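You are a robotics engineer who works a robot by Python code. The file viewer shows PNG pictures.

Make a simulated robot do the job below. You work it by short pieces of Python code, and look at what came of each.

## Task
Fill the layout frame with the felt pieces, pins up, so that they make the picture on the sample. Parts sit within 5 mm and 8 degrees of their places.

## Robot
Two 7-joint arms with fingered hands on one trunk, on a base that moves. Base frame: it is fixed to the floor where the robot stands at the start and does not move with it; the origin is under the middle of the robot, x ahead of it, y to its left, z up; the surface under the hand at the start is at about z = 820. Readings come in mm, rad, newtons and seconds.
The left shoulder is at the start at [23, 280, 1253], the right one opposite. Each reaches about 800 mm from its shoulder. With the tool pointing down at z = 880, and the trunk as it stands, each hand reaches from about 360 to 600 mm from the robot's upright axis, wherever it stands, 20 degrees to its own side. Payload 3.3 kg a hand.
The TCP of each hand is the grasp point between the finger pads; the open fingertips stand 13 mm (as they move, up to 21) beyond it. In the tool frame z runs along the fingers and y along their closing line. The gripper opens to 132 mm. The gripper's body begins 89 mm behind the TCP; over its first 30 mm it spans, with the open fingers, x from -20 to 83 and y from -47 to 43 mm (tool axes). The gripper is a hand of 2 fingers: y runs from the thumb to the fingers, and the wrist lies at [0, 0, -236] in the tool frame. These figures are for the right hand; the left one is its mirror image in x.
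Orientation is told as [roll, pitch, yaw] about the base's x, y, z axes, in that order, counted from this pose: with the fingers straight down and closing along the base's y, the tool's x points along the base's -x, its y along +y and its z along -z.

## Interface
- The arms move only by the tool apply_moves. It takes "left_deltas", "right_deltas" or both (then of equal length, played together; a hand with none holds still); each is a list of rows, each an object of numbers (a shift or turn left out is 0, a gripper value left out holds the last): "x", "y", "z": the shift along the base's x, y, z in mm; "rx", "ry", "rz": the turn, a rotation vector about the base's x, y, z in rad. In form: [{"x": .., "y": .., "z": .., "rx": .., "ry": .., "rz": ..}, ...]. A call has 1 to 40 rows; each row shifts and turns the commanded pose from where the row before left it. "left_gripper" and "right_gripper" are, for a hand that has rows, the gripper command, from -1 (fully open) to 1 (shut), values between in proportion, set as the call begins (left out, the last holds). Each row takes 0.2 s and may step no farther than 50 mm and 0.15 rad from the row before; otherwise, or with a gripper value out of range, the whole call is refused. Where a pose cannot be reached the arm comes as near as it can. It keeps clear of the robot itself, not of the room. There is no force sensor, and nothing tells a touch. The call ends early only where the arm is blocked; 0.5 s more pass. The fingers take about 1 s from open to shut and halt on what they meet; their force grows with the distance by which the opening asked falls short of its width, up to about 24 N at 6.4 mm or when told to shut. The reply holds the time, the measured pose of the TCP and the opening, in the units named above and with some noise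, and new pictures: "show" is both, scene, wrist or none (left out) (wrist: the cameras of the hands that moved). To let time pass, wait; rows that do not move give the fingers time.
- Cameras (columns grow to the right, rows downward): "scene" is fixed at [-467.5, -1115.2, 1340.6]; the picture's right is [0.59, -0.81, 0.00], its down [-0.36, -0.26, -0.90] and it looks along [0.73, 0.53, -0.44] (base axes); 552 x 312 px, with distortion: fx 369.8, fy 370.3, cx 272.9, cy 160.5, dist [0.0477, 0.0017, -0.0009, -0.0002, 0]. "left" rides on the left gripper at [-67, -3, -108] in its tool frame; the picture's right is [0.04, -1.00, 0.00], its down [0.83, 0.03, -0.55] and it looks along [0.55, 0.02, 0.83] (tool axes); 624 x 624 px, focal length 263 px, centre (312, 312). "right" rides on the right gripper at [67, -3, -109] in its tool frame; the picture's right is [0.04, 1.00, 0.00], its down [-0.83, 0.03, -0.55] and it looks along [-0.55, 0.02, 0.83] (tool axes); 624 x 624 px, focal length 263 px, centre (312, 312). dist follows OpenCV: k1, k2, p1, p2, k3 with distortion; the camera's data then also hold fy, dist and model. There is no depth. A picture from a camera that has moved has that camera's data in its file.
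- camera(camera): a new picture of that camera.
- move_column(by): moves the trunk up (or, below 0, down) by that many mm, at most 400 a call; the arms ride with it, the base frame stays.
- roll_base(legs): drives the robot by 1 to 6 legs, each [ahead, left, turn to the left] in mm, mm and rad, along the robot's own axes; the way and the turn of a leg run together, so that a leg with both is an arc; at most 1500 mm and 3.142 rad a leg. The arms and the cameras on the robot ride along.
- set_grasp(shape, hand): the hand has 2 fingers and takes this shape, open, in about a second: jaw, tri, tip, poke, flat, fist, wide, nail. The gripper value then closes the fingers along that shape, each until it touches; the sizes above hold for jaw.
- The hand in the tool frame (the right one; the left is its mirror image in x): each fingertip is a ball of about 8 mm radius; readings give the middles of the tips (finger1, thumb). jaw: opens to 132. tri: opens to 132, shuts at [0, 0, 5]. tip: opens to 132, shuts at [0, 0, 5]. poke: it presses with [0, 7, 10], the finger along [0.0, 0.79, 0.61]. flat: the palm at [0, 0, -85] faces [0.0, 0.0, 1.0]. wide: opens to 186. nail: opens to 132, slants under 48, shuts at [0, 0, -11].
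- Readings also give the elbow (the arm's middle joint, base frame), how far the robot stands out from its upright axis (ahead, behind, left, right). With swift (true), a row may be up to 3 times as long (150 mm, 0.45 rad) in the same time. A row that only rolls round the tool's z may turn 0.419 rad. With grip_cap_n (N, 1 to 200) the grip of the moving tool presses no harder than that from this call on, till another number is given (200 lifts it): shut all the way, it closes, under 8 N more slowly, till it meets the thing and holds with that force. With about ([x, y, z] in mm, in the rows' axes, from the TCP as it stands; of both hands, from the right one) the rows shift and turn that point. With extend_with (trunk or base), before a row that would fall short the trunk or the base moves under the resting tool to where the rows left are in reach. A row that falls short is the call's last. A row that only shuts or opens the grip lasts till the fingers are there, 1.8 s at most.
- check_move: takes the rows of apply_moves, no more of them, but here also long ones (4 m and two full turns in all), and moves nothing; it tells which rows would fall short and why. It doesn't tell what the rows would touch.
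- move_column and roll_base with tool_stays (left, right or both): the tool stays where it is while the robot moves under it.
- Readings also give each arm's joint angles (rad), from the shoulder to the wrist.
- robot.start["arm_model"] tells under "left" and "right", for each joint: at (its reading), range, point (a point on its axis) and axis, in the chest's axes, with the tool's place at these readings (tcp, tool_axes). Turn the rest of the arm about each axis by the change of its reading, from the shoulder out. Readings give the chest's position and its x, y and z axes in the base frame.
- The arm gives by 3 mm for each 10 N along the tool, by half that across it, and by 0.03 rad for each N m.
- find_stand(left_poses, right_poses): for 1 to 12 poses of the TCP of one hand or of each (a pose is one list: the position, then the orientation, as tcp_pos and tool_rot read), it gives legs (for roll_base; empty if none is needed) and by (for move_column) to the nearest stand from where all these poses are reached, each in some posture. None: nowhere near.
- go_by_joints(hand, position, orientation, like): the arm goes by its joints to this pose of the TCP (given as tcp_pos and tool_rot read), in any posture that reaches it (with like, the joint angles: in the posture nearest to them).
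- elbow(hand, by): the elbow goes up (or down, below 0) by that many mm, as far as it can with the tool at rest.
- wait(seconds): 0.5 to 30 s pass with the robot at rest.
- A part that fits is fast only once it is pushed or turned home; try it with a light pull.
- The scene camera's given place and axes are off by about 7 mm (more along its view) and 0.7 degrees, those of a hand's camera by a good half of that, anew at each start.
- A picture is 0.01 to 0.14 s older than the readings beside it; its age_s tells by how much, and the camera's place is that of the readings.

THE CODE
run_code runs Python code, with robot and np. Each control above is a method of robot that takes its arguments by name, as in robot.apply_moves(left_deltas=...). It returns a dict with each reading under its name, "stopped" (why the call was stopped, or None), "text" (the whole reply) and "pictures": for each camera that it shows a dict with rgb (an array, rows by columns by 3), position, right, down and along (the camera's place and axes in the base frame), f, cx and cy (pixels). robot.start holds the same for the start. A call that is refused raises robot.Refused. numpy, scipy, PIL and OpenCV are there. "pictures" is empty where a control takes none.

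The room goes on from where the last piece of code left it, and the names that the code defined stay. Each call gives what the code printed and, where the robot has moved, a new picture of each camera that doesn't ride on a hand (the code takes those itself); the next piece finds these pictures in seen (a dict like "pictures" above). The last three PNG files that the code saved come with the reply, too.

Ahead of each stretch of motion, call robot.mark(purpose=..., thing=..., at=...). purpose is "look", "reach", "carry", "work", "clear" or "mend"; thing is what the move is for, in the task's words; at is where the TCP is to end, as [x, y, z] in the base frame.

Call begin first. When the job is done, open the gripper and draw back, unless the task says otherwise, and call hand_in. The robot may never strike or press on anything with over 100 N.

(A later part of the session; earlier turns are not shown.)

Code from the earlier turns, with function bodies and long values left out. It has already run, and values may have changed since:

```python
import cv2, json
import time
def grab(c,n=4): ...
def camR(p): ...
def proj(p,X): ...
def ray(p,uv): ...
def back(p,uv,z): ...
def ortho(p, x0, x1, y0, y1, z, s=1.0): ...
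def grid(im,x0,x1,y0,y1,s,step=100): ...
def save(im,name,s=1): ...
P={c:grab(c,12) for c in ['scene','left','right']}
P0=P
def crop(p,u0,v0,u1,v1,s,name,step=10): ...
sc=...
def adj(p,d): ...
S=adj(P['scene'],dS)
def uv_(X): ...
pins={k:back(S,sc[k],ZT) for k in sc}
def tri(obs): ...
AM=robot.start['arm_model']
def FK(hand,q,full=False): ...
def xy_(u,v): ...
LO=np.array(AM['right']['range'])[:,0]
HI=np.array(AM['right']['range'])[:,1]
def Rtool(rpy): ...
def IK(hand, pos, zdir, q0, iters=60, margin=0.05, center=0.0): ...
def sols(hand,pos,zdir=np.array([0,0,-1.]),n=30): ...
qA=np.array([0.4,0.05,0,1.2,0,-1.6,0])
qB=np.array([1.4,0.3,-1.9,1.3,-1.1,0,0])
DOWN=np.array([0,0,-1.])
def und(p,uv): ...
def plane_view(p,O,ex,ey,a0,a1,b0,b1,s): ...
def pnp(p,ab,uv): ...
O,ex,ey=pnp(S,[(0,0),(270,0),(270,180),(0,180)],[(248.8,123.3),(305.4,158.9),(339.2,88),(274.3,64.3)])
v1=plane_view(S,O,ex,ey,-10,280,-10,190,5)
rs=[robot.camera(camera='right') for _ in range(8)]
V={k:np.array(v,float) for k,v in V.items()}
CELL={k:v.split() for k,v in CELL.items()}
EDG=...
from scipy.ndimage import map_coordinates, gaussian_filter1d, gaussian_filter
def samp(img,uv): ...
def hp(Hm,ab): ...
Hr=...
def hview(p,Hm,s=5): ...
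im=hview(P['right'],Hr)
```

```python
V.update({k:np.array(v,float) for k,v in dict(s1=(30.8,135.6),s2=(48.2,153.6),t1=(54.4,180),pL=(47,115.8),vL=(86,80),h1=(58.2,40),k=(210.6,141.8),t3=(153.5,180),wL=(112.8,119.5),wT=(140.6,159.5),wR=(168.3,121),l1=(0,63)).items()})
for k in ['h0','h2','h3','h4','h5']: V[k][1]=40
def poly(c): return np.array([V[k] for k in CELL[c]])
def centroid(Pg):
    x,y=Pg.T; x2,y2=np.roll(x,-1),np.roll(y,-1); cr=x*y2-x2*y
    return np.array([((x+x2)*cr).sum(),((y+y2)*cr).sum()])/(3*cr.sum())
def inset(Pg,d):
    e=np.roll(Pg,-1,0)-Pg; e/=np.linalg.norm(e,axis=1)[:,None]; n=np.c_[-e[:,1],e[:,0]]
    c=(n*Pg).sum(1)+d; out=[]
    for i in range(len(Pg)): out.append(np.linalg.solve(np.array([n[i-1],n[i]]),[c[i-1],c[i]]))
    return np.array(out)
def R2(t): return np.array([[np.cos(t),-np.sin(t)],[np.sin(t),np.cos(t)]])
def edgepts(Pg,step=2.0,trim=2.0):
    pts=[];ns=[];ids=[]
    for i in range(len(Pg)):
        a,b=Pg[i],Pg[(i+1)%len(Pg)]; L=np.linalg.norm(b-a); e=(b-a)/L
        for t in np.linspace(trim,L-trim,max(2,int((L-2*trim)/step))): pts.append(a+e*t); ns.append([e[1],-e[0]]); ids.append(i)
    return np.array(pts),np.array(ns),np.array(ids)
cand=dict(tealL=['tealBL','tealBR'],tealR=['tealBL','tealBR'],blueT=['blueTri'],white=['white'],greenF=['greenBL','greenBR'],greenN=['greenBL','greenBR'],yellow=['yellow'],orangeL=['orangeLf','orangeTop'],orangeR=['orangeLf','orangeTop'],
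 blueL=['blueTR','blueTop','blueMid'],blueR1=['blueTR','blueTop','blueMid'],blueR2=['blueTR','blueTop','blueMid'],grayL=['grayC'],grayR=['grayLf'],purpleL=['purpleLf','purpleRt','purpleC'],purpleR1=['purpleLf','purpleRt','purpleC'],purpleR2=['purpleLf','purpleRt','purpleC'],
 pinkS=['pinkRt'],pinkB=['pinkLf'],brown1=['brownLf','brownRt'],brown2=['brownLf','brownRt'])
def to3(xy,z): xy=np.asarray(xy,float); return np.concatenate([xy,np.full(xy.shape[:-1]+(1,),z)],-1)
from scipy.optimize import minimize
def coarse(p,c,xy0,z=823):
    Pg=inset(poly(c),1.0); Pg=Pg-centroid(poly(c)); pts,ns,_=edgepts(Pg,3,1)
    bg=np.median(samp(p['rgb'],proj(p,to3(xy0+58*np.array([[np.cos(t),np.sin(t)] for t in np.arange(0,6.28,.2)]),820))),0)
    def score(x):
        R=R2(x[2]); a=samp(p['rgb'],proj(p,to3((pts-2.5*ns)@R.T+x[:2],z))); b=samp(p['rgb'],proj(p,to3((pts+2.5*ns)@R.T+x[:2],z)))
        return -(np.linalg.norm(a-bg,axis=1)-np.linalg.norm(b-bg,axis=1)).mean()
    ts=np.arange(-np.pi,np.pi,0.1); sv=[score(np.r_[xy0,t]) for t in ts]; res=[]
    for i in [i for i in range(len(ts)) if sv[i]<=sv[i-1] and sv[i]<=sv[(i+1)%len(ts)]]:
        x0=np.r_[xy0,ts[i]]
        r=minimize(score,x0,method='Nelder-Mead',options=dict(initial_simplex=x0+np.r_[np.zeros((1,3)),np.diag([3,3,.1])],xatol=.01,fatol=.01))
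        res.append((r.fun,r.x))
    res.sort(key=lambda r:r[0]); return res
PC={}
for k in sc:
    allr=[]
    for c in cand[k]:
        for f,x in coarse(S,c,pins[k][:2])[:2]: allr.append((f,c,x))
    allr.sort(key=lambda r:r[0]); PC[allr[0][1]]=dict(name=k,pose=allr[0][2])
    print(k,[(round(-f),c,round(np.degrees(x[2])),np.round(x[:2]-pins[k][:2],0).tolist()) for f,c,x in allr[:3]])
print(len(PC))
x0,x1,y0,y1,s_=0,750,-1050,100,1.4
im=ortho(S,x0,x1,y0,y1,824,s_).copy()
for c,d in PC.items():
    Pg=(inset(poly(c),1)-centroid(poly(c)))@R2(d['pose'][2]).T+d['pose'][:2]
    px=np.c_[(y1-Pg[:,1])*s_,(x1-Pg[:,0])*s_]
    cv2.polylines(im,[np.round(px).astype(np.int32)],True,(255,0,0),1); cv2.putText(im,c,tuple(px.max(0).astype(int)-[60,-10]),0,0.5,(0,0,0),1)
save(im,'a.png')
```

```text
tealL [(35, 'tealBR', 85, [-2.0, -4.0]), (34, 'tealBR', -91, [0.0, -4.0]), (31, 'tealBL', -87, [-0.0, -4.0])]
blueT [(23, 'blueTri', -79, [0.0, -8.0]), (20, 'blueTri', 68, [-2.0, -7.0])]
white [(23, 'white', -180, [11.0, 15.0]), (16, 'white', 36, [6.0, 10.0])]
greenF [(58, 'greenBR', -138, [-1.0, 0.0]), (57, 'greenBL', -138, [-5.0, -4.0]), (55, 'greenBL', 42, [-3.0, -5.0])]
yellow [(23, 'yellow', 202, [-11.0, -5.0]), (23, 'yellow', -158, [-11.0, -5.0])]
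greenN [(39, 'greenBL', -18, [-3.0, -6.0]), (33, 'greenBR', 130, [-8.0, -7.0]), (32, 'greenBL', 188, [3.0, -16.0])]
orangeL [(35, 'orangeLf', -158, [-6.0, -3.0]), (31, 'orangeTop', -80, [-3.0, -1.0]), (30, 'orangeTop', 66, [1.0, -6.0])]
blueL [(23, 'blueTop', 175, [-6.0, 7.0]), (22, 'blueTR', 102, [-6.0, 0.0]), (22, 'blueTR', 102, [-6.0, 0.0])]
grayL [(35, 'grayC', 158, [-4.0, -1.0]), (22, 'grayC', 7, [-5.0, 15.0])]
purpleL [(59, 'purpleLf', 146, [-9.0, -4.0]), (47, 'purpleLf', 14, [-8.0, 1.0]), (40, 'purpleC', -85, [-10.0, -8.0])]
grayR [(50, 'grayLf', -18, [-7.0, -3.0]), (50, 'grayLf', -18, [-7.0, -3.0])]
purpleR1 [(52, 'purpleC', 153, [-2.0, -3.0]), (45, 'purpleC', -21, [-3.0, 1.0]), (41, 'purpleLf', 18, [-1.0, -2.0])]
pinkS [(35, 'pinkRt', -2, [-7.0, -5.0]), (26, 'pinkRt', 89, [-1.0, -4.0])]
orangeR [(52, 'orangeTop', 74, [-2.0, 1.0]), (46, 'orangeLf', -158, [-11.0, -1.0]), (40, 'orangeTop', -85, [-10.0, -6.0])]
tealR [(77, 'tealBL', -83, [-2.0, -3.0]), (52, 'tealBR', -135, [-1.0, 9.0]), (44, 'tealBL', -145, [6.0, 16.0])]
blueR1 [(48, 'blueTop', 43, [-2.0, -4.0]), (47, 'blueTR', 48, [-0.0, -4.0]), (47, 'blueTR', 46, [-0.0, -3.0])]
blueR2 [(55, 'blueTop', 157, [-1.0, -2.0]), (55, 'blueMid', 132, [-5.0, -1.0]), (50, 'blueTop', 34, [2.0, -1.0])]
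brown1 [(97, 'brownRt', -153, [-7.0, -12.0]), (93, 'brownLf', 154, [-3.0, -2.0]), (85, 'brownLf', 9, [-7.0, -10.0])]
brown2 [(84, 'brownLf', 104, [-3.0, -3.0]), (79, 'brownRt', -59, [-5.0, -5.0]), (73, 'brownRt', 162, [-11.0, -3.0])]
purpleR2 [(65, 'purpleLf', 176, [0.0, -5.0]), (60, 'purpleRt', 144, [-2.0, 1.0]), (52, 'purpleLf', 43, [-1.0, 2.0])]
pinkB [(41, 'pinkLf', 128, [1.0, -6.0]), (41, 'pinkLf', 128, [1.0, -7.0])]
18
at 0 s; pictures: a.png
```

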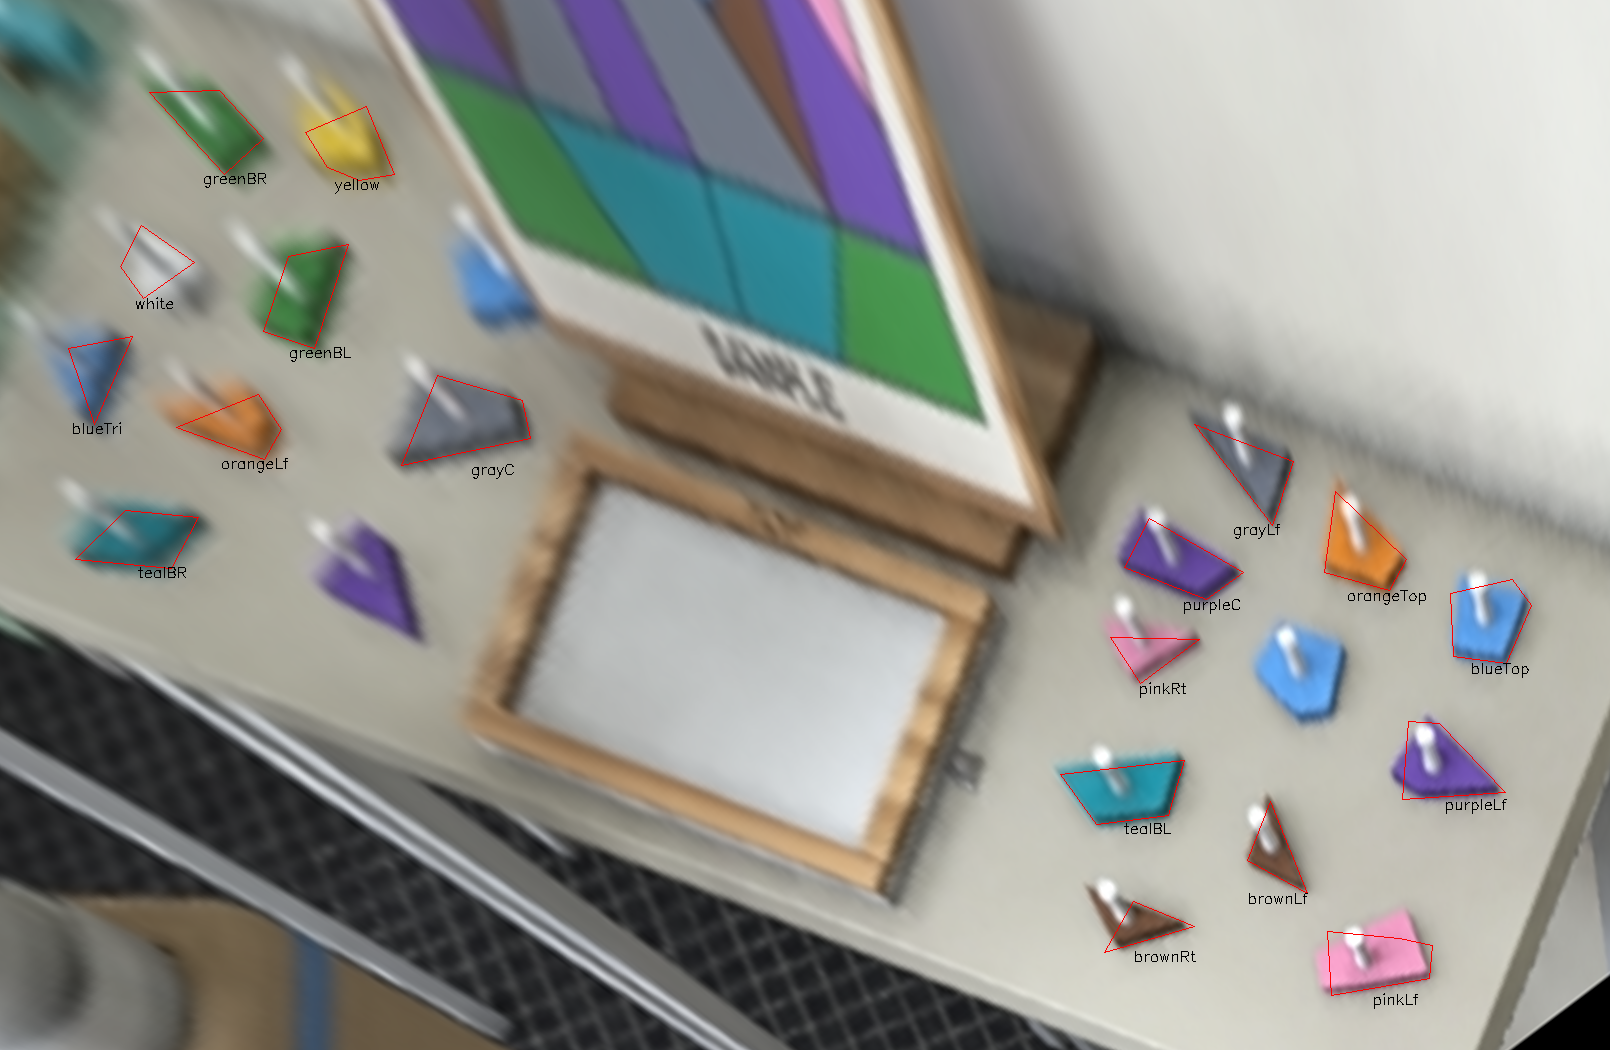

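```python
ZTAB=820.;TH=4.;PH=18.
def LP(c,d=1.0): return inset(poly(c),d)-centroid(poly(c))
def circ(r,n=16): t=np.arange(n)*2*np.pi/n; return r*np.c_[np.cos(t),np.sin(t)]
def fillm(uv,box,ss=6):
    u0,v0,u1,v1=box; m=np.zeros(((v1-v0)*ss,(u1-u0)*ss),np.uint8)
    h=cv2.convexHull((((uv-[u0,v0]+.5)*ss-.5)*16).round().astype(np.int32)); cv2.fillConvexPoly(m,h,1,8,4); return m
def rend_cost(p,c,x,box,blur=0.7,ss=6,valid=None):
    Pg=LP(c)@R2(x[2]).T+x[:2]
    top=proj(p,to3(Pg,ZTAB+TH)); bot=proj(p,to3(Pg,ZTAB))
    pin=proj(p,np.r_[to3(circ(5.5)+x[:2],ZTAB+TH),to3(circ(6.5)+x[:2],ZTAB+TH+PH)])
    mt=fillm(top,box,ss);ma=fillm(np.r_[top,bot],box,ss);mp=fillm(pin,box,ss)
    L=[mt*(1-mp),ma*(1-mt)*(1-mp),mp]
    u0,v0,u1,v1=box
    L=[gaussian_filter(cv2.resize(l.astype(np.float32),(u1-u0,v1-v0),interpolation=cv2.INTER_AREA),blur) for l in L]
    A=np.stack([np.ones_like(L[0])]+L,-1).reshape(-1,4); Y=p['rgb'][v0:v1,u0:u1].reshape(-1,3)
    if valid is not None: A=A[valid.ravel()];Y=Y[valid.ravel()]
    co=np.linalg.lstsq(A,Y,rcond=None)[0]; return np.sqrt(((A@co-Y)**2).mean())
def coarse(p,c,xy0,rad=56):
    uv=proj(p,np.r_[to3(circ(rad)+xy0,820),to3(circ(10)+xy0,845)]); box=tuple(np.r_[np.floor(uv.min(0)),np.ceil(uv.max(0))].astype(int))
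    valid=fillm(uv,box,1)>0
    f=lambda x:rend_cost(p,c,x,box,valid=valid)
    ts=np.arange(-np.pi,np.pi,0.14); sv=np.array([f(np.r_[xy0,t]) for t in ts]); res=[]
    for i in sorted([i for i in range(len(ts)) if sv[i]<=sv[i-1] and sv[i]<=sv[(i+1)%len(ts)]],key=lambda i:sv[i])[:3]:
        x0=np.r_[xy0,ts[i]]
        r=minimize(f,x0,method='Nelder-Mead',options=dict(initial_simplex=x0+np.r_[np.zeros((1,3)),np.diag([2,2,.07])],xatol=.03,fatol=.01))
        res.append((r.fun,r.x))
    res.sort(key=lambda r:r[0]); return res
PC={}
t0=time.time()
for k in sc:
    allr=[]
    for c in cand[k]:
        for f,x in coarse(S,c,pins[k][:2])[:2]: allr.append((f,c,x))
    allr.sort(key=lambda r:r[0]); PC[allr[0][1]]=dict(name=k,pose=allr[0][2])
    print(k,[(round(f,1),c,round(np.degrees(x[2])),np.round(x[:2]-pins[k][:2],0).tolist()) for f,c,x in allr[:3]])
print(len(PC),time.time()-t0)
def showall(p,name,x0=0,x1=750,y0=-1050,y1=100,s_=1.4):
  im=ortho(p,x0,x1,y0,y1,824,s_).copy()
  for c,d in PC.items():
    Pg=LP(c)@R2(d['pose'][2]).T+d['pose'][:2]
    px=np.c_[(y1-Pg[:,1])*s_,(x1-Pg[:,0])*s_]
    cv2.polylines(im,[np.round(px).astype(np.int32)],True,(255,0,0),1); cv2.putText(im,c,tuple(px.max(0).astype(int)-[60,-10]),0,0.5,(0,0,0),1)
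  save(im,name)
showall(S,'a.png');showall(P['right'],'b.png')
```

```text
tealL [(np.float64(7.1), 'tealBR', -95, [4.0, 5.0]), (np.float64(9.7), 'tealBR', 86, [2.0, 2.0]), (np.float64(12.2), 'tealBL', -95, [5.0, 10.0])]
blueT [(np.float64(9.2), 'blueTri', -76, [2.0, 3.0]), (np.float64(11.4), 'blueTri', 54, [-0.0, 8.0])]
white [(np.float64(11.3), 'white', -174, [4.0, 5.0]), (np.float64(11.8), 'white', 75, [5.0, 6.0])]
greenF [(np.float64(8.1), 'greenBR', -138, [0.0, 2.0]), (np.float64(10.8), 'greenBL', 47, [6.0, 5.0]), (np.float64(11.2), 'greenBL', -136, [1.0, 2.0])]
yellow [(np.float64(10.4), 'yellow', -158, [-1.0, 6.0]), (np.float64(10.7), 'yellow', -13, [0.0, 3.0])]
greenN [(np.float64(8.9), 'greenBL', -21, [3.0, 2.0]), (np.float64(13.7), 'greenBR', 130, [0.0, 1.0]), (np.float64(16.0), 'greenBL', 159, [3.0, -1.0])]
orangeL [(np.float64(7.1), 'orangeLf', -159, [2.0, 6.0]), (np.float64(11.2), 'orangeTop', -78, [0.0, 3.0]), (np.float64(11.5), 'orangeTop', 87, [9.0, 10.0])]
blueL [(np.float64(31.0), 'blueMid', 90, [-9.0, 16.0]), (np.float64(31.1), 'blueMid', -3, [-9.0, 15.0]), (np.float64(31.5), 'blueTop', 83, [-25.0, 3.0])]
grayL [(np.float64(10.0), 'grayC', 159, [2.0, 4.0]), (np.float64(20.9), 'grayC', -14, [-3.0, -1.0])]
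purpleL [(np.float64(9.6), 'purpleLf', 147, [-4.0, 2.0]), (np.float64(13.5), 'purpleRt', 116, [-5.0, 1.0]), (np.float64(16.8), 'purpleC', 115, [-4.0, -0.0])]
grayR [(np.float64(17.6), 'grayLf', -17, [1.0, -0.0]), (np.float64(23.1), 'grayLf', 133, [8.0, 2.0])]
purpleR1 [(np.float64(15.6), 'purpleC', 152, [2.0, 2.0]), (np.float64(20.1), 'purpleC', -28, [-0.0, 0.0]), (np.float64(22.5), 'purpleRt', 147, [3.0, 2.0])]
pinkS [(np.float64(21.1), 'pinkRt', -7, [0.0, -2.0]), (np.float64(21.7), 'pinkRt', -148, [3.0, -11.0])]
orangeR [(np.float64(12.5), 'orangeTop', 71, [3.0, 2.0]), (np.float64(19.2), 'orangeLf', -10, [-1.0, 0.0]), (np.float64(19.2), 'orangeLf', -162, [-4.0, 0.0])]
tealR [(np.float64(12.3), 'tealBL', -84, [2.0, -0.0]), (np.float64(22.6), 'tealBR', 94, [0.0, -5.0]), (np.float64(23.6), 'tealBR', -86, [0.0, -4.0])]
blueR1 [(np.float64(13.4), 'blueTop', 42, [3.0, -1.0]), (np.float64(16.3), 'blueTR', -99, [3.0, 1.0]), (np.float64(16.5), 'blueTR', 167, [3.0, -1.0])]
blueR2 [(np.float64(12.9), 'blueMid', 134, [1.0, -0.0]), (np.float64(14.5), 'blueTop', 156, [3.0, 0.0]), (np.float64(15.7), 'blueMid', 39, [-0.0, -0.0])]
brown1 [(np.float64(14.1), 'brownLf', 151, [0.0, 1.0]), (np.float64(17.2), 'brownRt', -11, [0.0, 2.0]), (np.float64(20.9), 'brownRt', -154, [-8.0, -14.0])]
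brown2 [(np.float64(15.3), 'brownLf', 103, [0.0, -2.0]), (np.float64(15.6), 'brownRt', -60, [1.0, -1.0]), (np.float64(21.9), 'brownRt', 161, [-10.0, -5.0])]
purpleR2 [(np.float64(16.2), 'purpleRt', 146, [2.0, -1.0]), (np.float64(17.9), 'purpleLf', -185, [4.0, 1.0]), (np.float64(20.2), 'purpleLf', 37, [-1.0, -0.0])]
pinkB [(np.float64(15.7), 'pinkLf', -36, [5.0, -7.0]), (np.float64(16.7), 'pinkLf', 127, [4.0, -4.0])]
19 22.886408805847168
at 0 s; pictures: a.png, b.png
```

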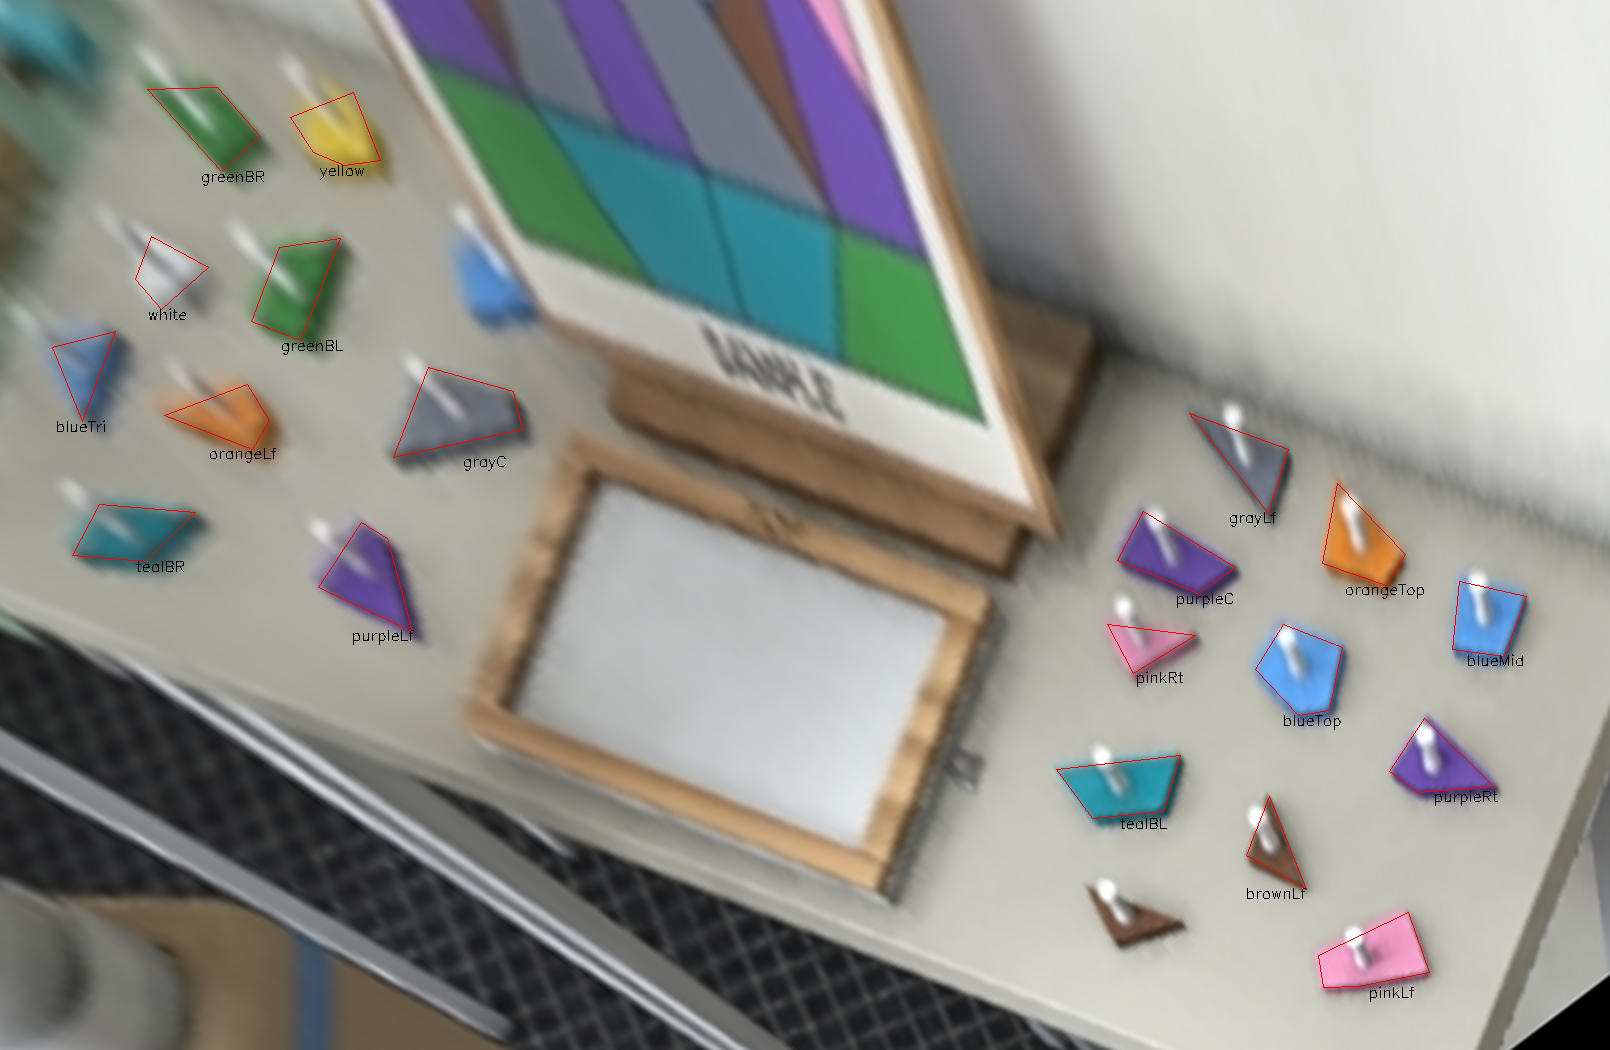

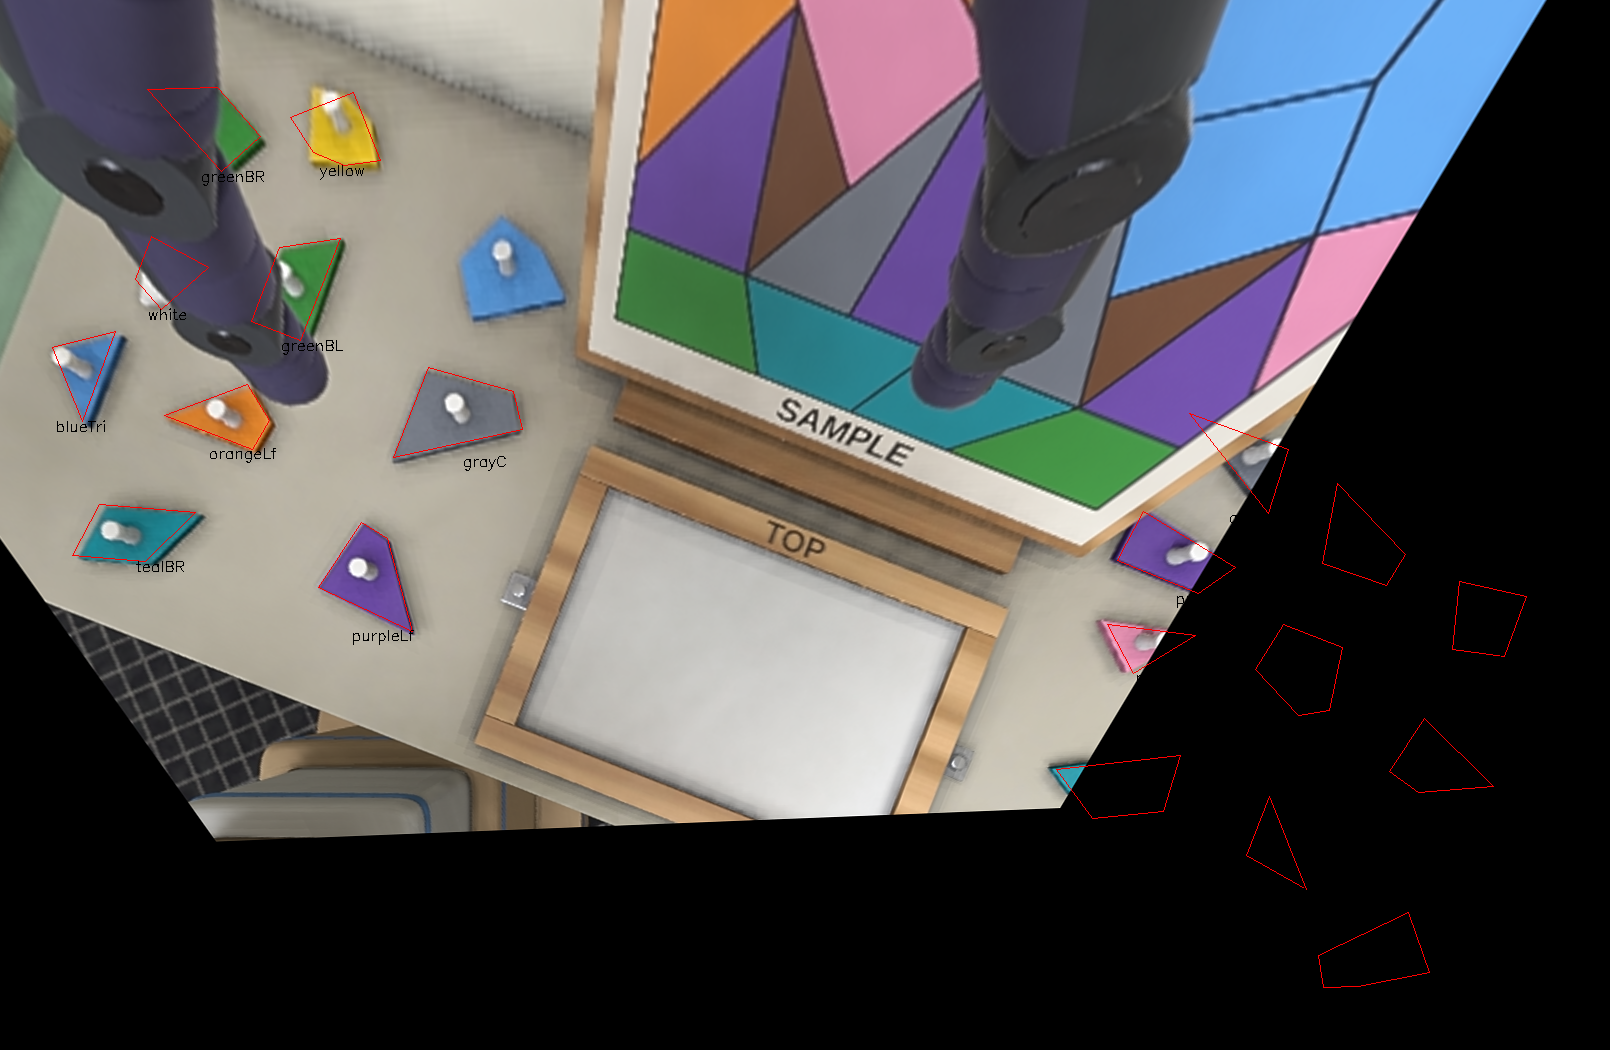

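```python
PC['brownLf']=dict(name='brown1',pose=np.r_[pins['brown1'][:2]+[0,1],np.radians(151)])
PC['brownRt']=dict(name='brown2',pose=np.r_[pins['brown2'][:2]+[1,-1],np.radians(-60)])
PC['yellow']['pose']=np.r_[pins['yellow'][:2]+[0,3],np.radians(-13)]
r=coarse(P['right'],'blueTR',pins['blueL'][:2],rad=50); print(r); PC['blueTR']=dict(name='blueL',pose=r[0][1])
print(len(PC))
RG=[c for c in PC if uv_(PC[c]['pose'][:2])[1]<-300]; LG=[c for c in PC if c not in RG]
def place_uv(c): a,b=centroid(poly(c)); return np.array([315+b,-168-a])
def margin(q): return np.minimum(q[:6]-LO[:6],HI[:6]-q[:6]).min()
def bestB(hand,pos,zdir=DOWN):
    q,ok=IK(hand,pos,zdir,qB,40,0.02,center=0.25); return q,ok
def evalstand(hand,G,ub,vb,th,dz,verbose=False):
    ms=[]
    for c in G:
        for nm,t in [('pick',uv_(PC[c]['pose'][:2])),('place',place_uv(c))]:
            rel=R2(-th)@(t-[ub,vb])
            for z in [836,886]:
                q,ok=bestB(hand,np.r_[rel,z-1252-dz]); ms.append(margin(q) if ok else -1)
                if verbose and z==836: print(c,nm,np.round(rel),ok,q[:6],round(margin(q),2))
    return np.round(np.sort(ms)[:6],2)
for dz in [0,50,100]:
    for ub,vb,th in [(80,-286,30),(80,-310,30),(90,-290,20),(70,-340,40)]:
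        print(dz,ub,vb,th,evalstand('right',RG,ub,vb,np.radians(th),dz),evalstand('left',LG,ub,-606-vb,-np.radians(th),dz))
```

```text
[(np.float64(14.870465278625488), array([ 555.27, -262.31,    1.77])), (np.float64(19.349483489990234), array([ 554.62, -262.6 ,   -0.33])), (np.float64(19.537057876586914), array([ 556.97, -261.81,   -2.45]))]
21
0 80 -286 30 [-1.   -1.    0.03  0.06  0.06  0.06] [-1.   -1.   -1.   -1.    0.03  0.08]
0 80 -310 30 [-1.   -1.    0.02  0.03  0.11  0.12] [-1.   -1.   -1.    0.04  0.09  0.13]
0 90 -290 20 [-1.    0.05  0.13  0.13  0.16  0.17] [-1.    0.02  0.09  0.14  0.15  0.15]
0 70 -340 40 [-1.   -1.   -1.   -1.    0.02  0.05] [-1.   -1.   -1.   -1.    0.04  0.04]
50 80 -286 30 [0.03 0.11 0.19 0.2  0.2  0.21] [-1.    0.03  0.13  0.19  0.22  0.22]
50 80 -310 30 [-1.    0.16  0.16  0.18  0.25  0.26] [-1.    0.09  0.18  0.18  0.25  0.25]
50 90 -290 20 [0.05 0.21 0.22 0.26 0.27 0.27] [0.09 0.11 0.15 0.16 0.17 0.21]
50 70 -340 40 [-1.    0.09  0.09  0.11  0.12  0.17] [-1.    0.04  0.11  0.11  0.18  0.2 ]
100 80 -286 30 [0.19 0.27 0.27 0.28 0.28 0.29] [0.19 0.2  0.22 0.27 0.27 0.27]
100 80 -310 30 [0.16 0.27 0.28 0.28 0.29 0.29] [0.18 0.25 0.26 0.26 0.27 0.28]
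100 90 -290 20 [-1.   -1.    0.21  0.21  0.22  0.27] [-1.   -1.    0.1   0.11  0.16  0.17]
100 70 -340 40 [0.11 0.12 0.25 0.27 0.28 0.29] [0.11 0.23 0.26 0.27 0.28 0.28]
at 0 s; pictures: none, as the robot has not moved
```

```python
UB,VB,THB=80,-295,np.radians(30)
def ik7(hand,pos,yaw,q0=None,Rt=None):
    Rt=Rtool([0,0,yaw]) if Rt is None else Rt
    q,ok=IK(hand,np.array(pos,float),Rt[:,2],qB if q0 is None else q0,40,0.02,center=0.25)
    q[6]=0; t,R=FK(hand,q); x=R.T@Rt[:,0]; q[6]=-np.arctan2(x[1],x[0]); return q,ok
rel=R2(-THB)@(uv_(PC['tealBL']['pose'][:2])-[UB,VB]); print(rel)
q0=np.array(AM['right']['at'])
for z in [1150,1100,1050]:
  for p in [rel,np.array([230,-430.])]:
    q1,ok=ik7('right',np.r_[p,z-1352],-THB); print(z,p,ok,q1,np.round(FK('right',q1)[1],2)[:,0])
q1,ok=ik7('right',np.r_[rel,1080-1352],-THB)
for s in np.linspace(0,1,9):
    t,R,pts,_=FK('right',q0+(q1-q0)*s,True); print(np.round(t+[0,0,1352]),np.round(R[:,2],2),np.round(pts[3]+[0,0,1352]))
for c in RG:
    a=R2(-THB)@(uv_(PC[c]['pose'][:2])-[UB,VB]); b=R2(-THB)@(place_uv(c)-[UB,VB])
    print(c,np.round(a),ik7('right',np.r_[a,836-1352],-THB)[0],np.round(b),ik7('right',np.r_[b,842-1352],-THB)[0])
```

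```text
[ 155.88 -426.84]
1150 [ 155.88 -426.84] False [ 2.95  1.11 -2.55  2.49 -1.45  0.64 -1.65] [ 0.93 -0.35 -0.08]
1150 [ 230. -430.] False [ 2.75  1.16 -2.55  2.36 -1.45  0.39 -1.53] [ 0.82 -0.57  0.  ]
1100 [ 155.88 -426.84] False [ 2.57  1.27 -2.55  2.49 -1.45  0.24 -1.62] [ 0.9  -0.43 -0.09]
1100 [ 230. -430.] False [ 2.61  1.29 -2.55  2.36 -1.45  0.21 -1.47] [ 0.75 -0.66 -0.  ]
1050 [ 155.88 -426.84] False [-0.47  2.55 -0.61  2.49 -0.15 -0.04 -1.29] [ 0.46 -0.89 -0.03]
1050 [ 230. -430.] True [ 2.24  1.41 -2.31  2.32 -1.45  0.02 -1.4 ] [ 0.65 -0.76 -0.  ]
[ 330. -342. 1201.] [ 0.02 -0.   -1.  ] [ 136. -432. 1572.]
[ 317. -364. 1178.] [ 0.01 -0.02 -1.  ] [ 133. -434. 1571.]
[ 301. -383. 1158.] [-0.01 -0.03 -1.  ] [ 130. -437. 1571.]
[ 282. -400. 1139.] [-0.02 -0.03 -1.  ] [ 126. -440. 1571.]
[ 260. -414. 1122.] [-0.03 -0.03 -1.  ] [ 121. -443. 1571.]
[ 237. -425. 1107.] [-0.04 -0.01 -1.  ] [ 117. -446. 1571.]
[ 212. -432. 1095.] [-0.04  0.   -1.  ] [ 111. -449. 1571.]
[ 188. -436. 1085.] [-0.04  0.02 -1.  ] [ 106. -452. 1571.]
[ 165. -437. 1078.] [-0.03  0.04 -1.  ] [ 100. -454. 1571.]
blueMid [ 233. -701.] [ 0.87  0.99 -2.13  0.34 -0.54  0.76 -0.45] [ 263. -238.] [ 1.09  0.61 -1.85  1.83 -1.11 -0.51 -1.68]
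grayLf [ 373. -552.] [ 1.09  0.74 -1.81  0.49 -0.97  0.3  -0.41] [ 278. -122.] [ 1.15  0.19 -1.91  1.59 -1.16 -0.42 -1.91]
purpleC [ 313. -487.] [ 1.01  1.06 -1.66  1.32 -0.94 -0.12 -0.76] [ 267. -156.] [ 1.14  0.31 -1.91  1.71 -1.15 -0.46 -1.89]
pinkRt [ 254. -459.] [ 0.92  1.19 -1.67  1.65 -0.87 -0.27 -0.89] [ 228. -283.] [ 1.01  0.8  -1.81  1.96 -1.08 -0.59 -1.58]
orangeTop [ 302. -621.] [ 0.98  0.98 -1.71  0.62 -0.91  0.29 -0.29] [ 361. -158.] [ 1.17  0.23 -1.82  1.28 -1.13 -0.27 -1.56]
tealBL [ 156. -427.] [ 0.72  1.34 -1.7   1.99 -0.69 -0.51 -0.94] [ 233. -110.] [ 1.13  0.14 -1.96  1.72 -1.18 -0.49 -2.09]
blueTop [ 218. -566.] [ 0.84  1.34 -1.67  1.42 -0.74 -0.04 -0.59] [ 313. -238.] [ 1.13  0.55 -1.82  1.63 -1.1  -0.39 -1.55]
brownLf [  63. -415.] [ 0.42  1.45 -1.77  2.15 -0.29 -0.67 -0.73] [ 303. -102.] [ 1.16  0.11 -1.88  1.43 -1.16 -0.36 -1.83]
purpleRt [ 137. -650.] [ 0.67  1.47 -1.75  1.25 -0.51  0.2  -0.43] [ 201. -253.] [ 1.    0.71 -1.87  2.03 -1.12 -0.67 -1.76]
pinkLf [   8. -586.] [ 0.38  1.63 -1.96  1.67  0.   -0.05 -0.5 ] [ 334. -129.] [ 1.17  0.18 -1.85  1.35 -1.14 -0.31 -1.69]
brownRt [  97. -527.] [ 0.58  1.56 -1.78  1.83 -0.38 -0.25 -0.62] [ 224. -234.] [ 1.05  0.62 -1.88  1.95 -1.13 -0.61 -1.79]
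at 0 s; pictures: none, as the robot has not moved
```

```python
LOG=[]
def snap(c,tag,n=4):
    p=grab(c,n); p['tag']=tag; p['cam']=c; p['st']=dict(ST); LOG.append(p); return p
ST={k:v for k,v in robot.start.items() if k not in('pictures','arm_model')}
for c in ['left','right']:
    p=P0[c]; p['tag']='start';p['cam']=c;p['st']=dict(ST);LOG.append(p)
def upd(r):
    ST.update({k:v for k,v in r.items() if k!='pictures'})
    if r['stopped']: print('STOPPED',r['stopped'])
    return r
robot.mark(purpose='reach',thing='teal felt piece',at=[float(x) for x in np.r_[PC['tealBL']['pose'][:2],880]])
r=upd(robot.move_column(by=100)); print(r['text'])
pr=snap('right','up');pl=snap('left','up')
save(pr['rgb'],'a.png',2);save(pl['rgb'],'b.png',1.5)
print({k:v for k,v in pr.items() if k not in('rgb','st')})
```

```text
time_s: 1.8
left_tcp_pos: [284.6, -24.3, 1194.1]
left_tool_rot: [0.001, 0.002, 0.001]
left_width: 131.9
left_shape: jaw
left_fingertips: [[0.2, 74.5, 5.1], [0.2, -74.8, 4.9]]
left_joint angles: [2.121, -0.23, -1.553, 1.543, -1.466, 0.532, -1.335]
left_elbow: [255.6, 185.7, 1497.1]
right_tcp_pos: [338.8, -347.2, 1192.1]
right_tool_rot: [0.001, 0.002, -0.001]
right_width: 132.0
right_shape: jaw
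right_fingertips: [[0.6, 74.5, 5.2], [-0.2, -74.4, 4.6]]
right_joint angles: [-0.408, 2.56, 0.429, 2.065, -0.895, 0.644, 1.162]
right_elbow: [145.4, -432.3, 1569.9]
trunk travel left (down, up): [-634.0, 127.0]
robot x, y, heading: [1.7, -0.8, -0.001]
stands out: [386.0, 280.0, 340.0, 506.0]
chest position: [5.2, -1.8, 1350.8]
chest axes: [[1.0, 0.0, -0.0061], [0.0, 1.0, 0.0019], [0.0061, -0.0019, 1.0]]
{'position': array([ 273.2, -350.8, 1302. ]), 'right': array([-0.04,  1.  ,  0.  ]), 'down': array([0.83, 0.03, 0.55]), 'along': array([ 0.55,  0.02, -0.83]), 'f': 263.2, 'cx': 312.0, 'cy': 312.0, 'age_s': 0.031, 'tag': 'up', 'cam': 'right'}
at 2 s; pictures: scene, a.png, b.png
```

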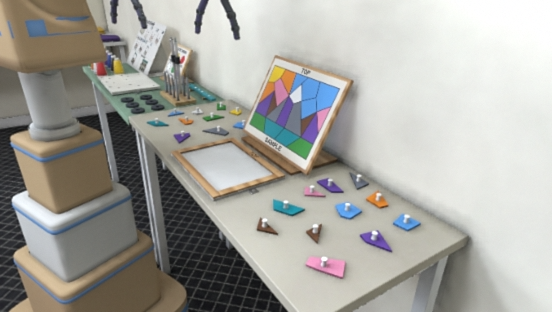

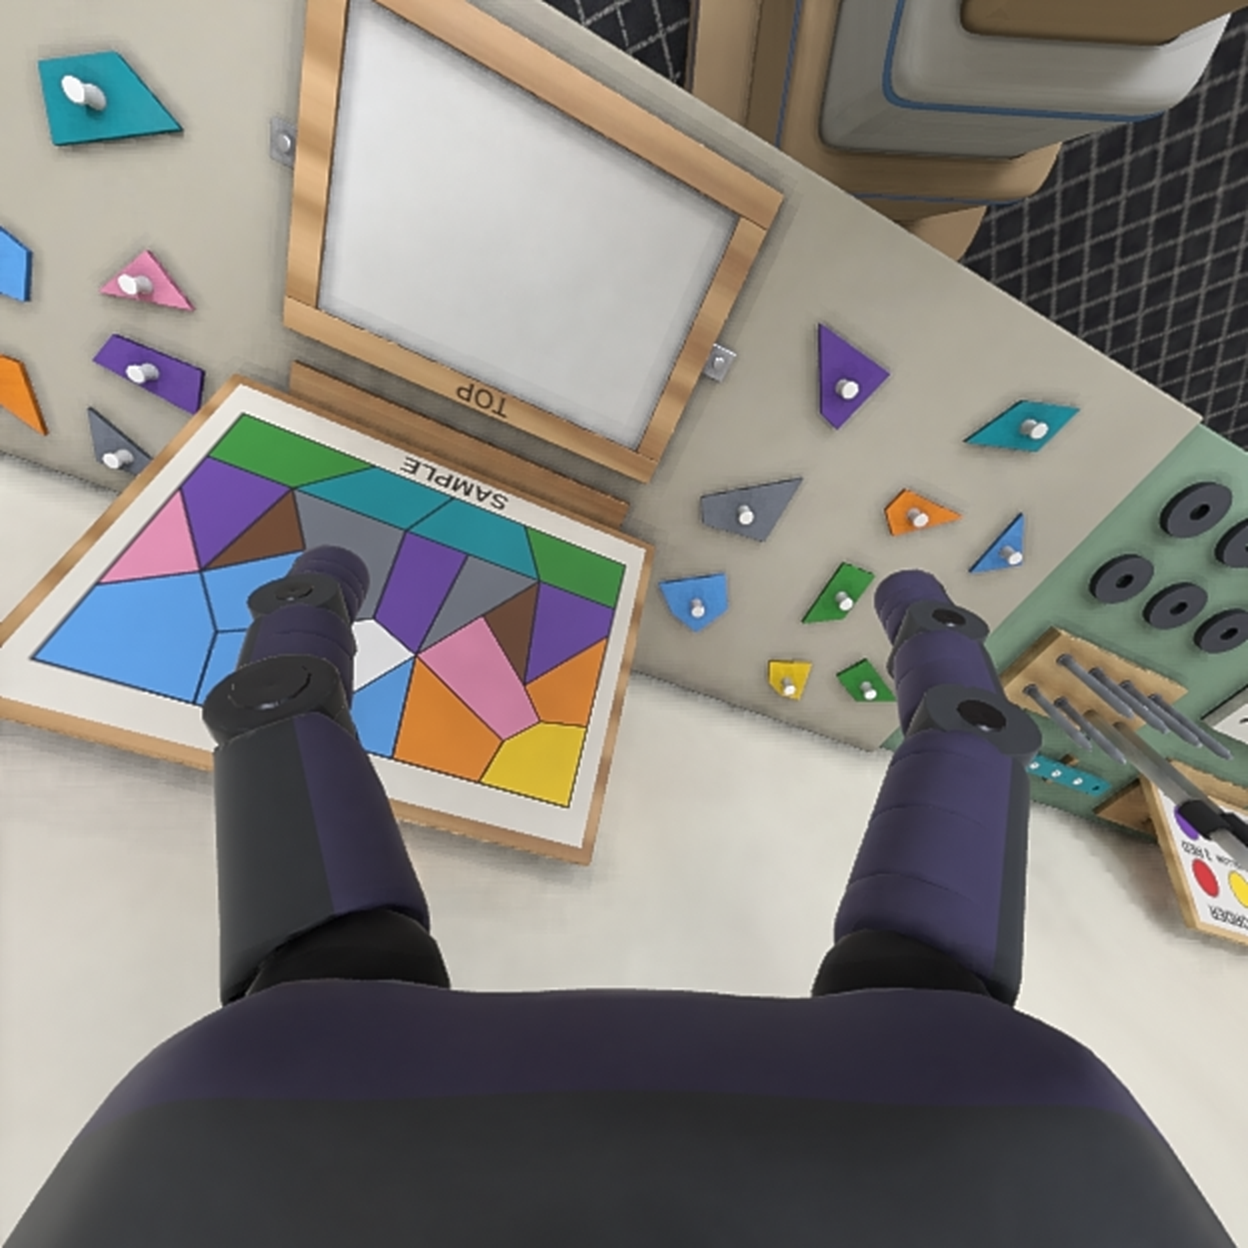

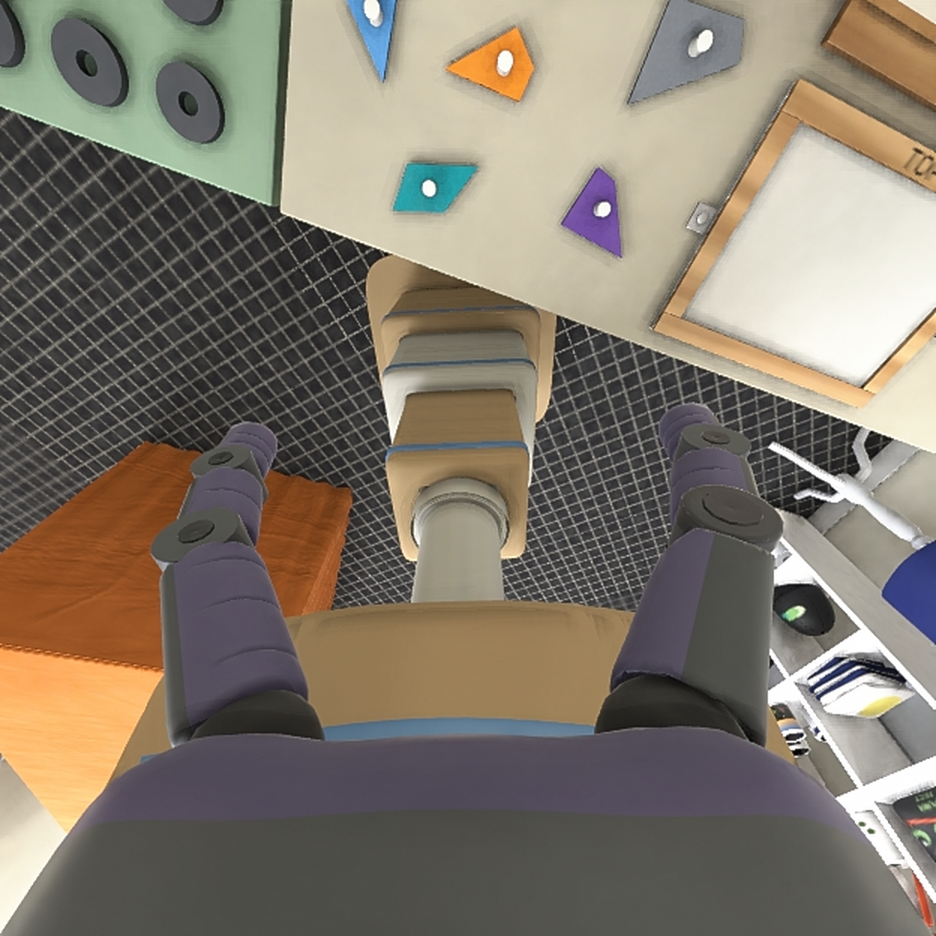

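```python
q0=np.array(ST['right_joint angles'])
for p,z in [((250,-480),1000),((230,-480),980),((200,-470),960)]:
    q1,ok=ik7('right',np.r_[p,z-1351],-THB); print(p,z,ok,q1)
    for s in np.linspace(0,1,7):
        t,R,pts,_=FK('right',q0+(q1-q0)*s,True); print('  ',np.round(t+[0,0,1351]),np.round(uv_(t)),np.round(R[:,2],2),np.round(pts[3]+[0,0,1351]))
print(robot.check_move(right_deltas=[{'x':-110,'y':-130,'z':-210,'rz':-0.52}])['text'])
```

```text
(250, -480) 1000 True [ 1.55  1.47 -1.76  2.02 -1.38 -0.09 -1.07]
   [ 331. -342. 1199.] [ 431. -200.] [ 0.01 -0.   -1.  ] [ 138. -428. 1572.]
   [ 319. -462. 1218.] [ 463. -316.] [ 0.16 -0.05 -0.99] [  61. -478. 1561.]
   [ 276. -534. 1191.] [ 450. -399.] [ 0.22 -0.04 -0.97] [   2. -519. 1518.]
   [ 243. -550. 1128.] [ 424. -426.] [ 0.21  0.03 -0.98] [ -24. -548. 1457.]
   [ 231. -525. 1063.] [ 405. -407.] [ 0.15  0.1  -0.98] [ -15. -565. 1396.]
   [ 236. -491. 1018.] [ 397. -373.] [ 0.07  0.11 -0.99] [  22. -570. 1356.]
   [ 250. -480. 1000.] [ 406. -358.] [ 0.  0. -1.] [  74. -565. 1346.]
(230, -480) 980 True [ 1.4   1.51 -1.71  2.06 -1.31 -0.15 -1.05]
   [ 331. -342. 1199.] [ 431. -200.] [ 0.01 -0.   -1.  ] [ 138. -428. 1572.]
   [ 320. -459. 1214.] [ 463. -313.] [ 0.16 -0.05 -0.99] [  66. -476. 1562.]
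   [ 278. -532. 1186.] [ 451. -397.] [ 0.21 -0.06 -0.98] [   9. -516. 1523.]
   [ 241. -554. 1125.] [ 424. -430.] [ 0.2  -0.01 -0.98] [ -20. -545. 1465.]
   [ 223. -533. 1058.] [ 400. -417.] [ 0.14  0.06 -0.99] [ -17. -564. 1406.]
   [ 222. -499. 1007.] [ 386. -386.] [ 0.07  0.08 -0.99] [  13. -570. 1361.]
   [ 230. -480.  980.] [ 387. -365.] [ 0.  0. -1.] [  59. -567. 1342.]
(200, -470) 960 True [ 1.26  1.56 -1.69  2.15 -1.21 -0.23 -1.06]
   [ 331. -342. 1199.] [ 431. -200.] [ 0.01 -0.   -1.  ] [ 138. -428. 1572.]
   [ 318. -455. 1206.] [ 461. -310.] [ 0.15 -0.06 -0.99] [  71. -474. 1562.]
   [ 277. -528. 1177.] [ 448. -393.] [ 0.19 -0.07 -0.98] [  17. -513. 1527.]
   [ 236. -551. 1117.] [ 418. -429.] [ 0.18 -0.04 -0.98] [ -14. -542. 1474.]
   [ 211. -533. 1049.] [ 388. -422.] [ 0.13  0.02 -0.99] [ -18. -561. 1417.]
   [ 200. -497.  994.] [ 366. -392.] [ 0.06  0.05 -1.  ] [   4. -570. 1369.]
   [ 200. -470.  960.] [ 356. -367.] [ 0.  0. -1.] [  44. -569. 1341.]
every row is in reach
right fingertips at the last pose, as now bent (base frame): [[263.0, -411.0, 979.0], [189.0, -539.0, 979.0]]
at 2 s; pictures: scene
```

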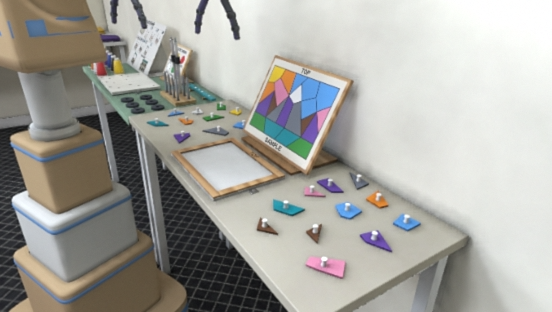

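```python
for pos in [(230,-470,940-1351),(156,-427,880-1351),(8,-586,880-1351),(270,-150,880-1351)]:
    s=sols('right',pos,n=60); s=s[s[:,1]<2]; print(pos,len(s))
    el=np.array([FK('right',q,True)[2][3] for q in s]); o=np.argsort(el[:,2])
    for i in o[::max(1,len(s)//9)]: print('   ',s[i][:6],np.round(el[i]),round(margin(s[i]),2))
```

```text
(230, -470, -411) 29
    [ 0.19  1.34 -0.46  1.98 -1.42 -0.31] [  56. -559.  -70.] 0.05
    [ 1.38 -0.05  1.87  1.98  1.37 -0.29] [ 302. -290.  -60.] 0.1
    [ 0.88  1.45 -1.3   2.   -1.22 -0.24] [  69. -564.  -32.] 0.25
    [ 1.43  1.44 -1.93  2.01 -1.13 -0.21] [  77. -563.  -16.] 0.34
    [ 1.79  1.41 -2.34  2.02 -1.05 -0.19] [  85. -562.   -3.] 0.22
    [ 1.92  1.38 -2.51  2.02 -1.   -0.18] [  90. -561.    5.] 0.05
    [ 1.93  1.38 -2.52  2.02 -1.   -0.18] [  90. -561.    5.] 0.05
    [-1.05  1.82  0.39  2.03 -0.9  -0.16] [ 101. -557.   21.] 0.1
    [-0.98  1.89  0.25  2.03 -0.82 -0.14] [ 112. -552.   34.] 0.17
    [ 1.92  0.34  2.51  2.05  0.48 -0.09] [ 277. -390.   73.] 0.06
(156, -427, -471) 32
    [-0.07 -0.33  1.04  2.17 -0.36 -1.87] [  11. -208. -283.] 0.07
    [-0.43  0.39  0.04  2.12  1.3  -1.96] [ -69. -389. -255.] 0.05
    [-0.4   1.11 -0.05  2.11 -1.38 -0.61] [  -8. -538. -130.] 0.08
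    [ 1.17 -0.1   2.04  2.12  1.35 -0.6 ] [ 281. -274. -124.] 0.12
    [ 1.23 -0.07  2.11  2.12  1.26 -0.58] [ 287. -283. -109.] 0.21
    [-0.17  1.35 -0.52  2.14 -1.08 -0.54] [  28. -559.  -78.] 0.38
    [ 0.24  1.43 -1.02  2.14 -0.95 -0.52] [  46. -563.  -59.] 0.37
    [ 1.47  0.14  2.41  2.15  0.88 -0.5 ] [ 298. -337.  -49.] 0.15
    [ 0.88  1.44 -1.74  2.15 -0.84 -0.5 ] [  64. -563.  -43.] 0.36
    [ 1.37  1.4  -2.3   2.15 -0.75 -0.48] [  80. -562.  -30.] 0.27
    [ 1.53  1.37 -2.5   2.16 -0.7  -0.48] [  90. -560.  -24.] 0.07
(8, -586, -471) 42
    [ 0.03  0.05  1.65  1.82 -0.12 -1.88] [  23. -322. -288.] 0.13
    [ 0.14  0.09  1.85  1.8  -0.54 -1.89] [  50. -332. -284.] 0.11
    [-0.28  0.17  1.13  1.75  1.02 -1.95] [ -51. -352. -274.] 0.05
    [ 0.98  0.72  2.22  1.68  1.39 -0.45] [ 177. -487. -126.] 0.08
    [ 1.12  0.8   2.29  1.71  1.23 -0.36] [ 176. -502.  -97.] 0.23
    [ 1.55  1.06  2.39  1.78  0.78 -0.16] [ 140. -542.  -21.] 0.17
    [ 1.15  1.93 -2.32  1.81 -0.42 -0.07] [ -69. -557.   18.] 0.24
    [ 0.94  1.87 -2.23  1.82 -0.3  -0.06] [ -47. -562.   27.] 0.34
    [ 2.46  1.33  2.02  1.82  0.24 -0.05] [  54. -567.   29.] 0.51
    [ 2.89  1.36  1.71  1.82  0.11 -0.04] [  28. -568.   34.] 0.07
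    [ 0.2   1.79 -1.75  1.82 -0.02 -0.04] [   4. -568.   35.] 0.69
(270, -150, -471) 29
    [-0.03  0.01 -0.46  1.91 -0.   -1.88] [  34. -269. -290.] 0.12
    [-0.07 -0.12 -0.26  1.9  -0.42 -1.9 ] [  25. -237. -288.] 0.11
    [ 0.14  0.18 -0.84  1.88  0.72 -1.92] [  75. -311. -283.] 0.09
    [ 0.17  0.2  -0.91  1.87  0.83 -1.93] [  84. -315. -281.] 0.07
    [ 0.22  0.22 -0.98  1.86  0.96 -1.95] [  95. -320. -277.] 0.05
    [ 1.12  0.33 -1.71  1.8  -1.38 -0.48] [ 271. -346. -125.] 0.09
    [ 1.14  0.33 -1.74  1.8  -1.36 -0.47] [ 273. -345. -122.] 0.11
    [ 1.21  0.31 -1.84  1.81 -1.28 -0.42] [ 280. -341. -107.] 0.19
    [ 1.26  0.29 -1.92  1.83 -1.21 -0.39] [ 287. -336.  -94.] 0.26
    [ 1.63  0.01 -2.51  1.89 -0.64 -0.2 ] [ 308. -264.   -5.] 0.06
at 2 s; pictures: none, as the robot has not moved
```

```python
r=upd(robot.go_by_joints(hand='right',position=[225,-475,975],orientation=[0,0,-0.52],like=[1.5,1.48,-1.87,2.08,-1.26,-0.15,-1.05])); print(r['text'])
pr=snap('right','posture'); save(pr['rgb'],'a.png',2)
```

```text
time_s: 4.1
left_tcp_pos: [283.9, -24.0, 1194.7]
left_tool_rot: [0.001, 0.002, 0.001]
left_width: 131.9
left_shape: jaw
left_fingertips: [[0.2, 74.5, 5.1], [0.2, -74.8, 4.9]]
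left_joint angles: [2.114, -0.227, -1.553, 1.552, -1.464, 0.527, -1.33]
left_elbow: [257.1, 187.9, 1499.4]
right_tcp_pos: [224.3, -474.3, 975.0]
right_tool_rot: [0.0, -0.001, -0.519]
right_width: 132.0
right_shape: jaw
right_fingertips: [[0.6, 74.5, 5.2], [-0.2, -74.4, 4.6]]
right_joint angles: [-0.585, 1.864, -0.017, 2.154, -0.913, -0.115, 1.15]
right_elbow: [92.4, -559.3, 1407.2]
trunk travel left (down, up): [-634.0, 127.0]
robot x, y, heading: [1.7, -0.8, -0.001]
stands out: [375.0, 280.0, 339.0, 635.0]
chest position: [4.1, -3.4, 1353.2]
chest axes: [[1.0, 0.0, -0.0053], [0.0, 1.0, 0.0025], [0.0053, -0.0025, 1.0]]
at 4 s; pictures: scene, a.png
```

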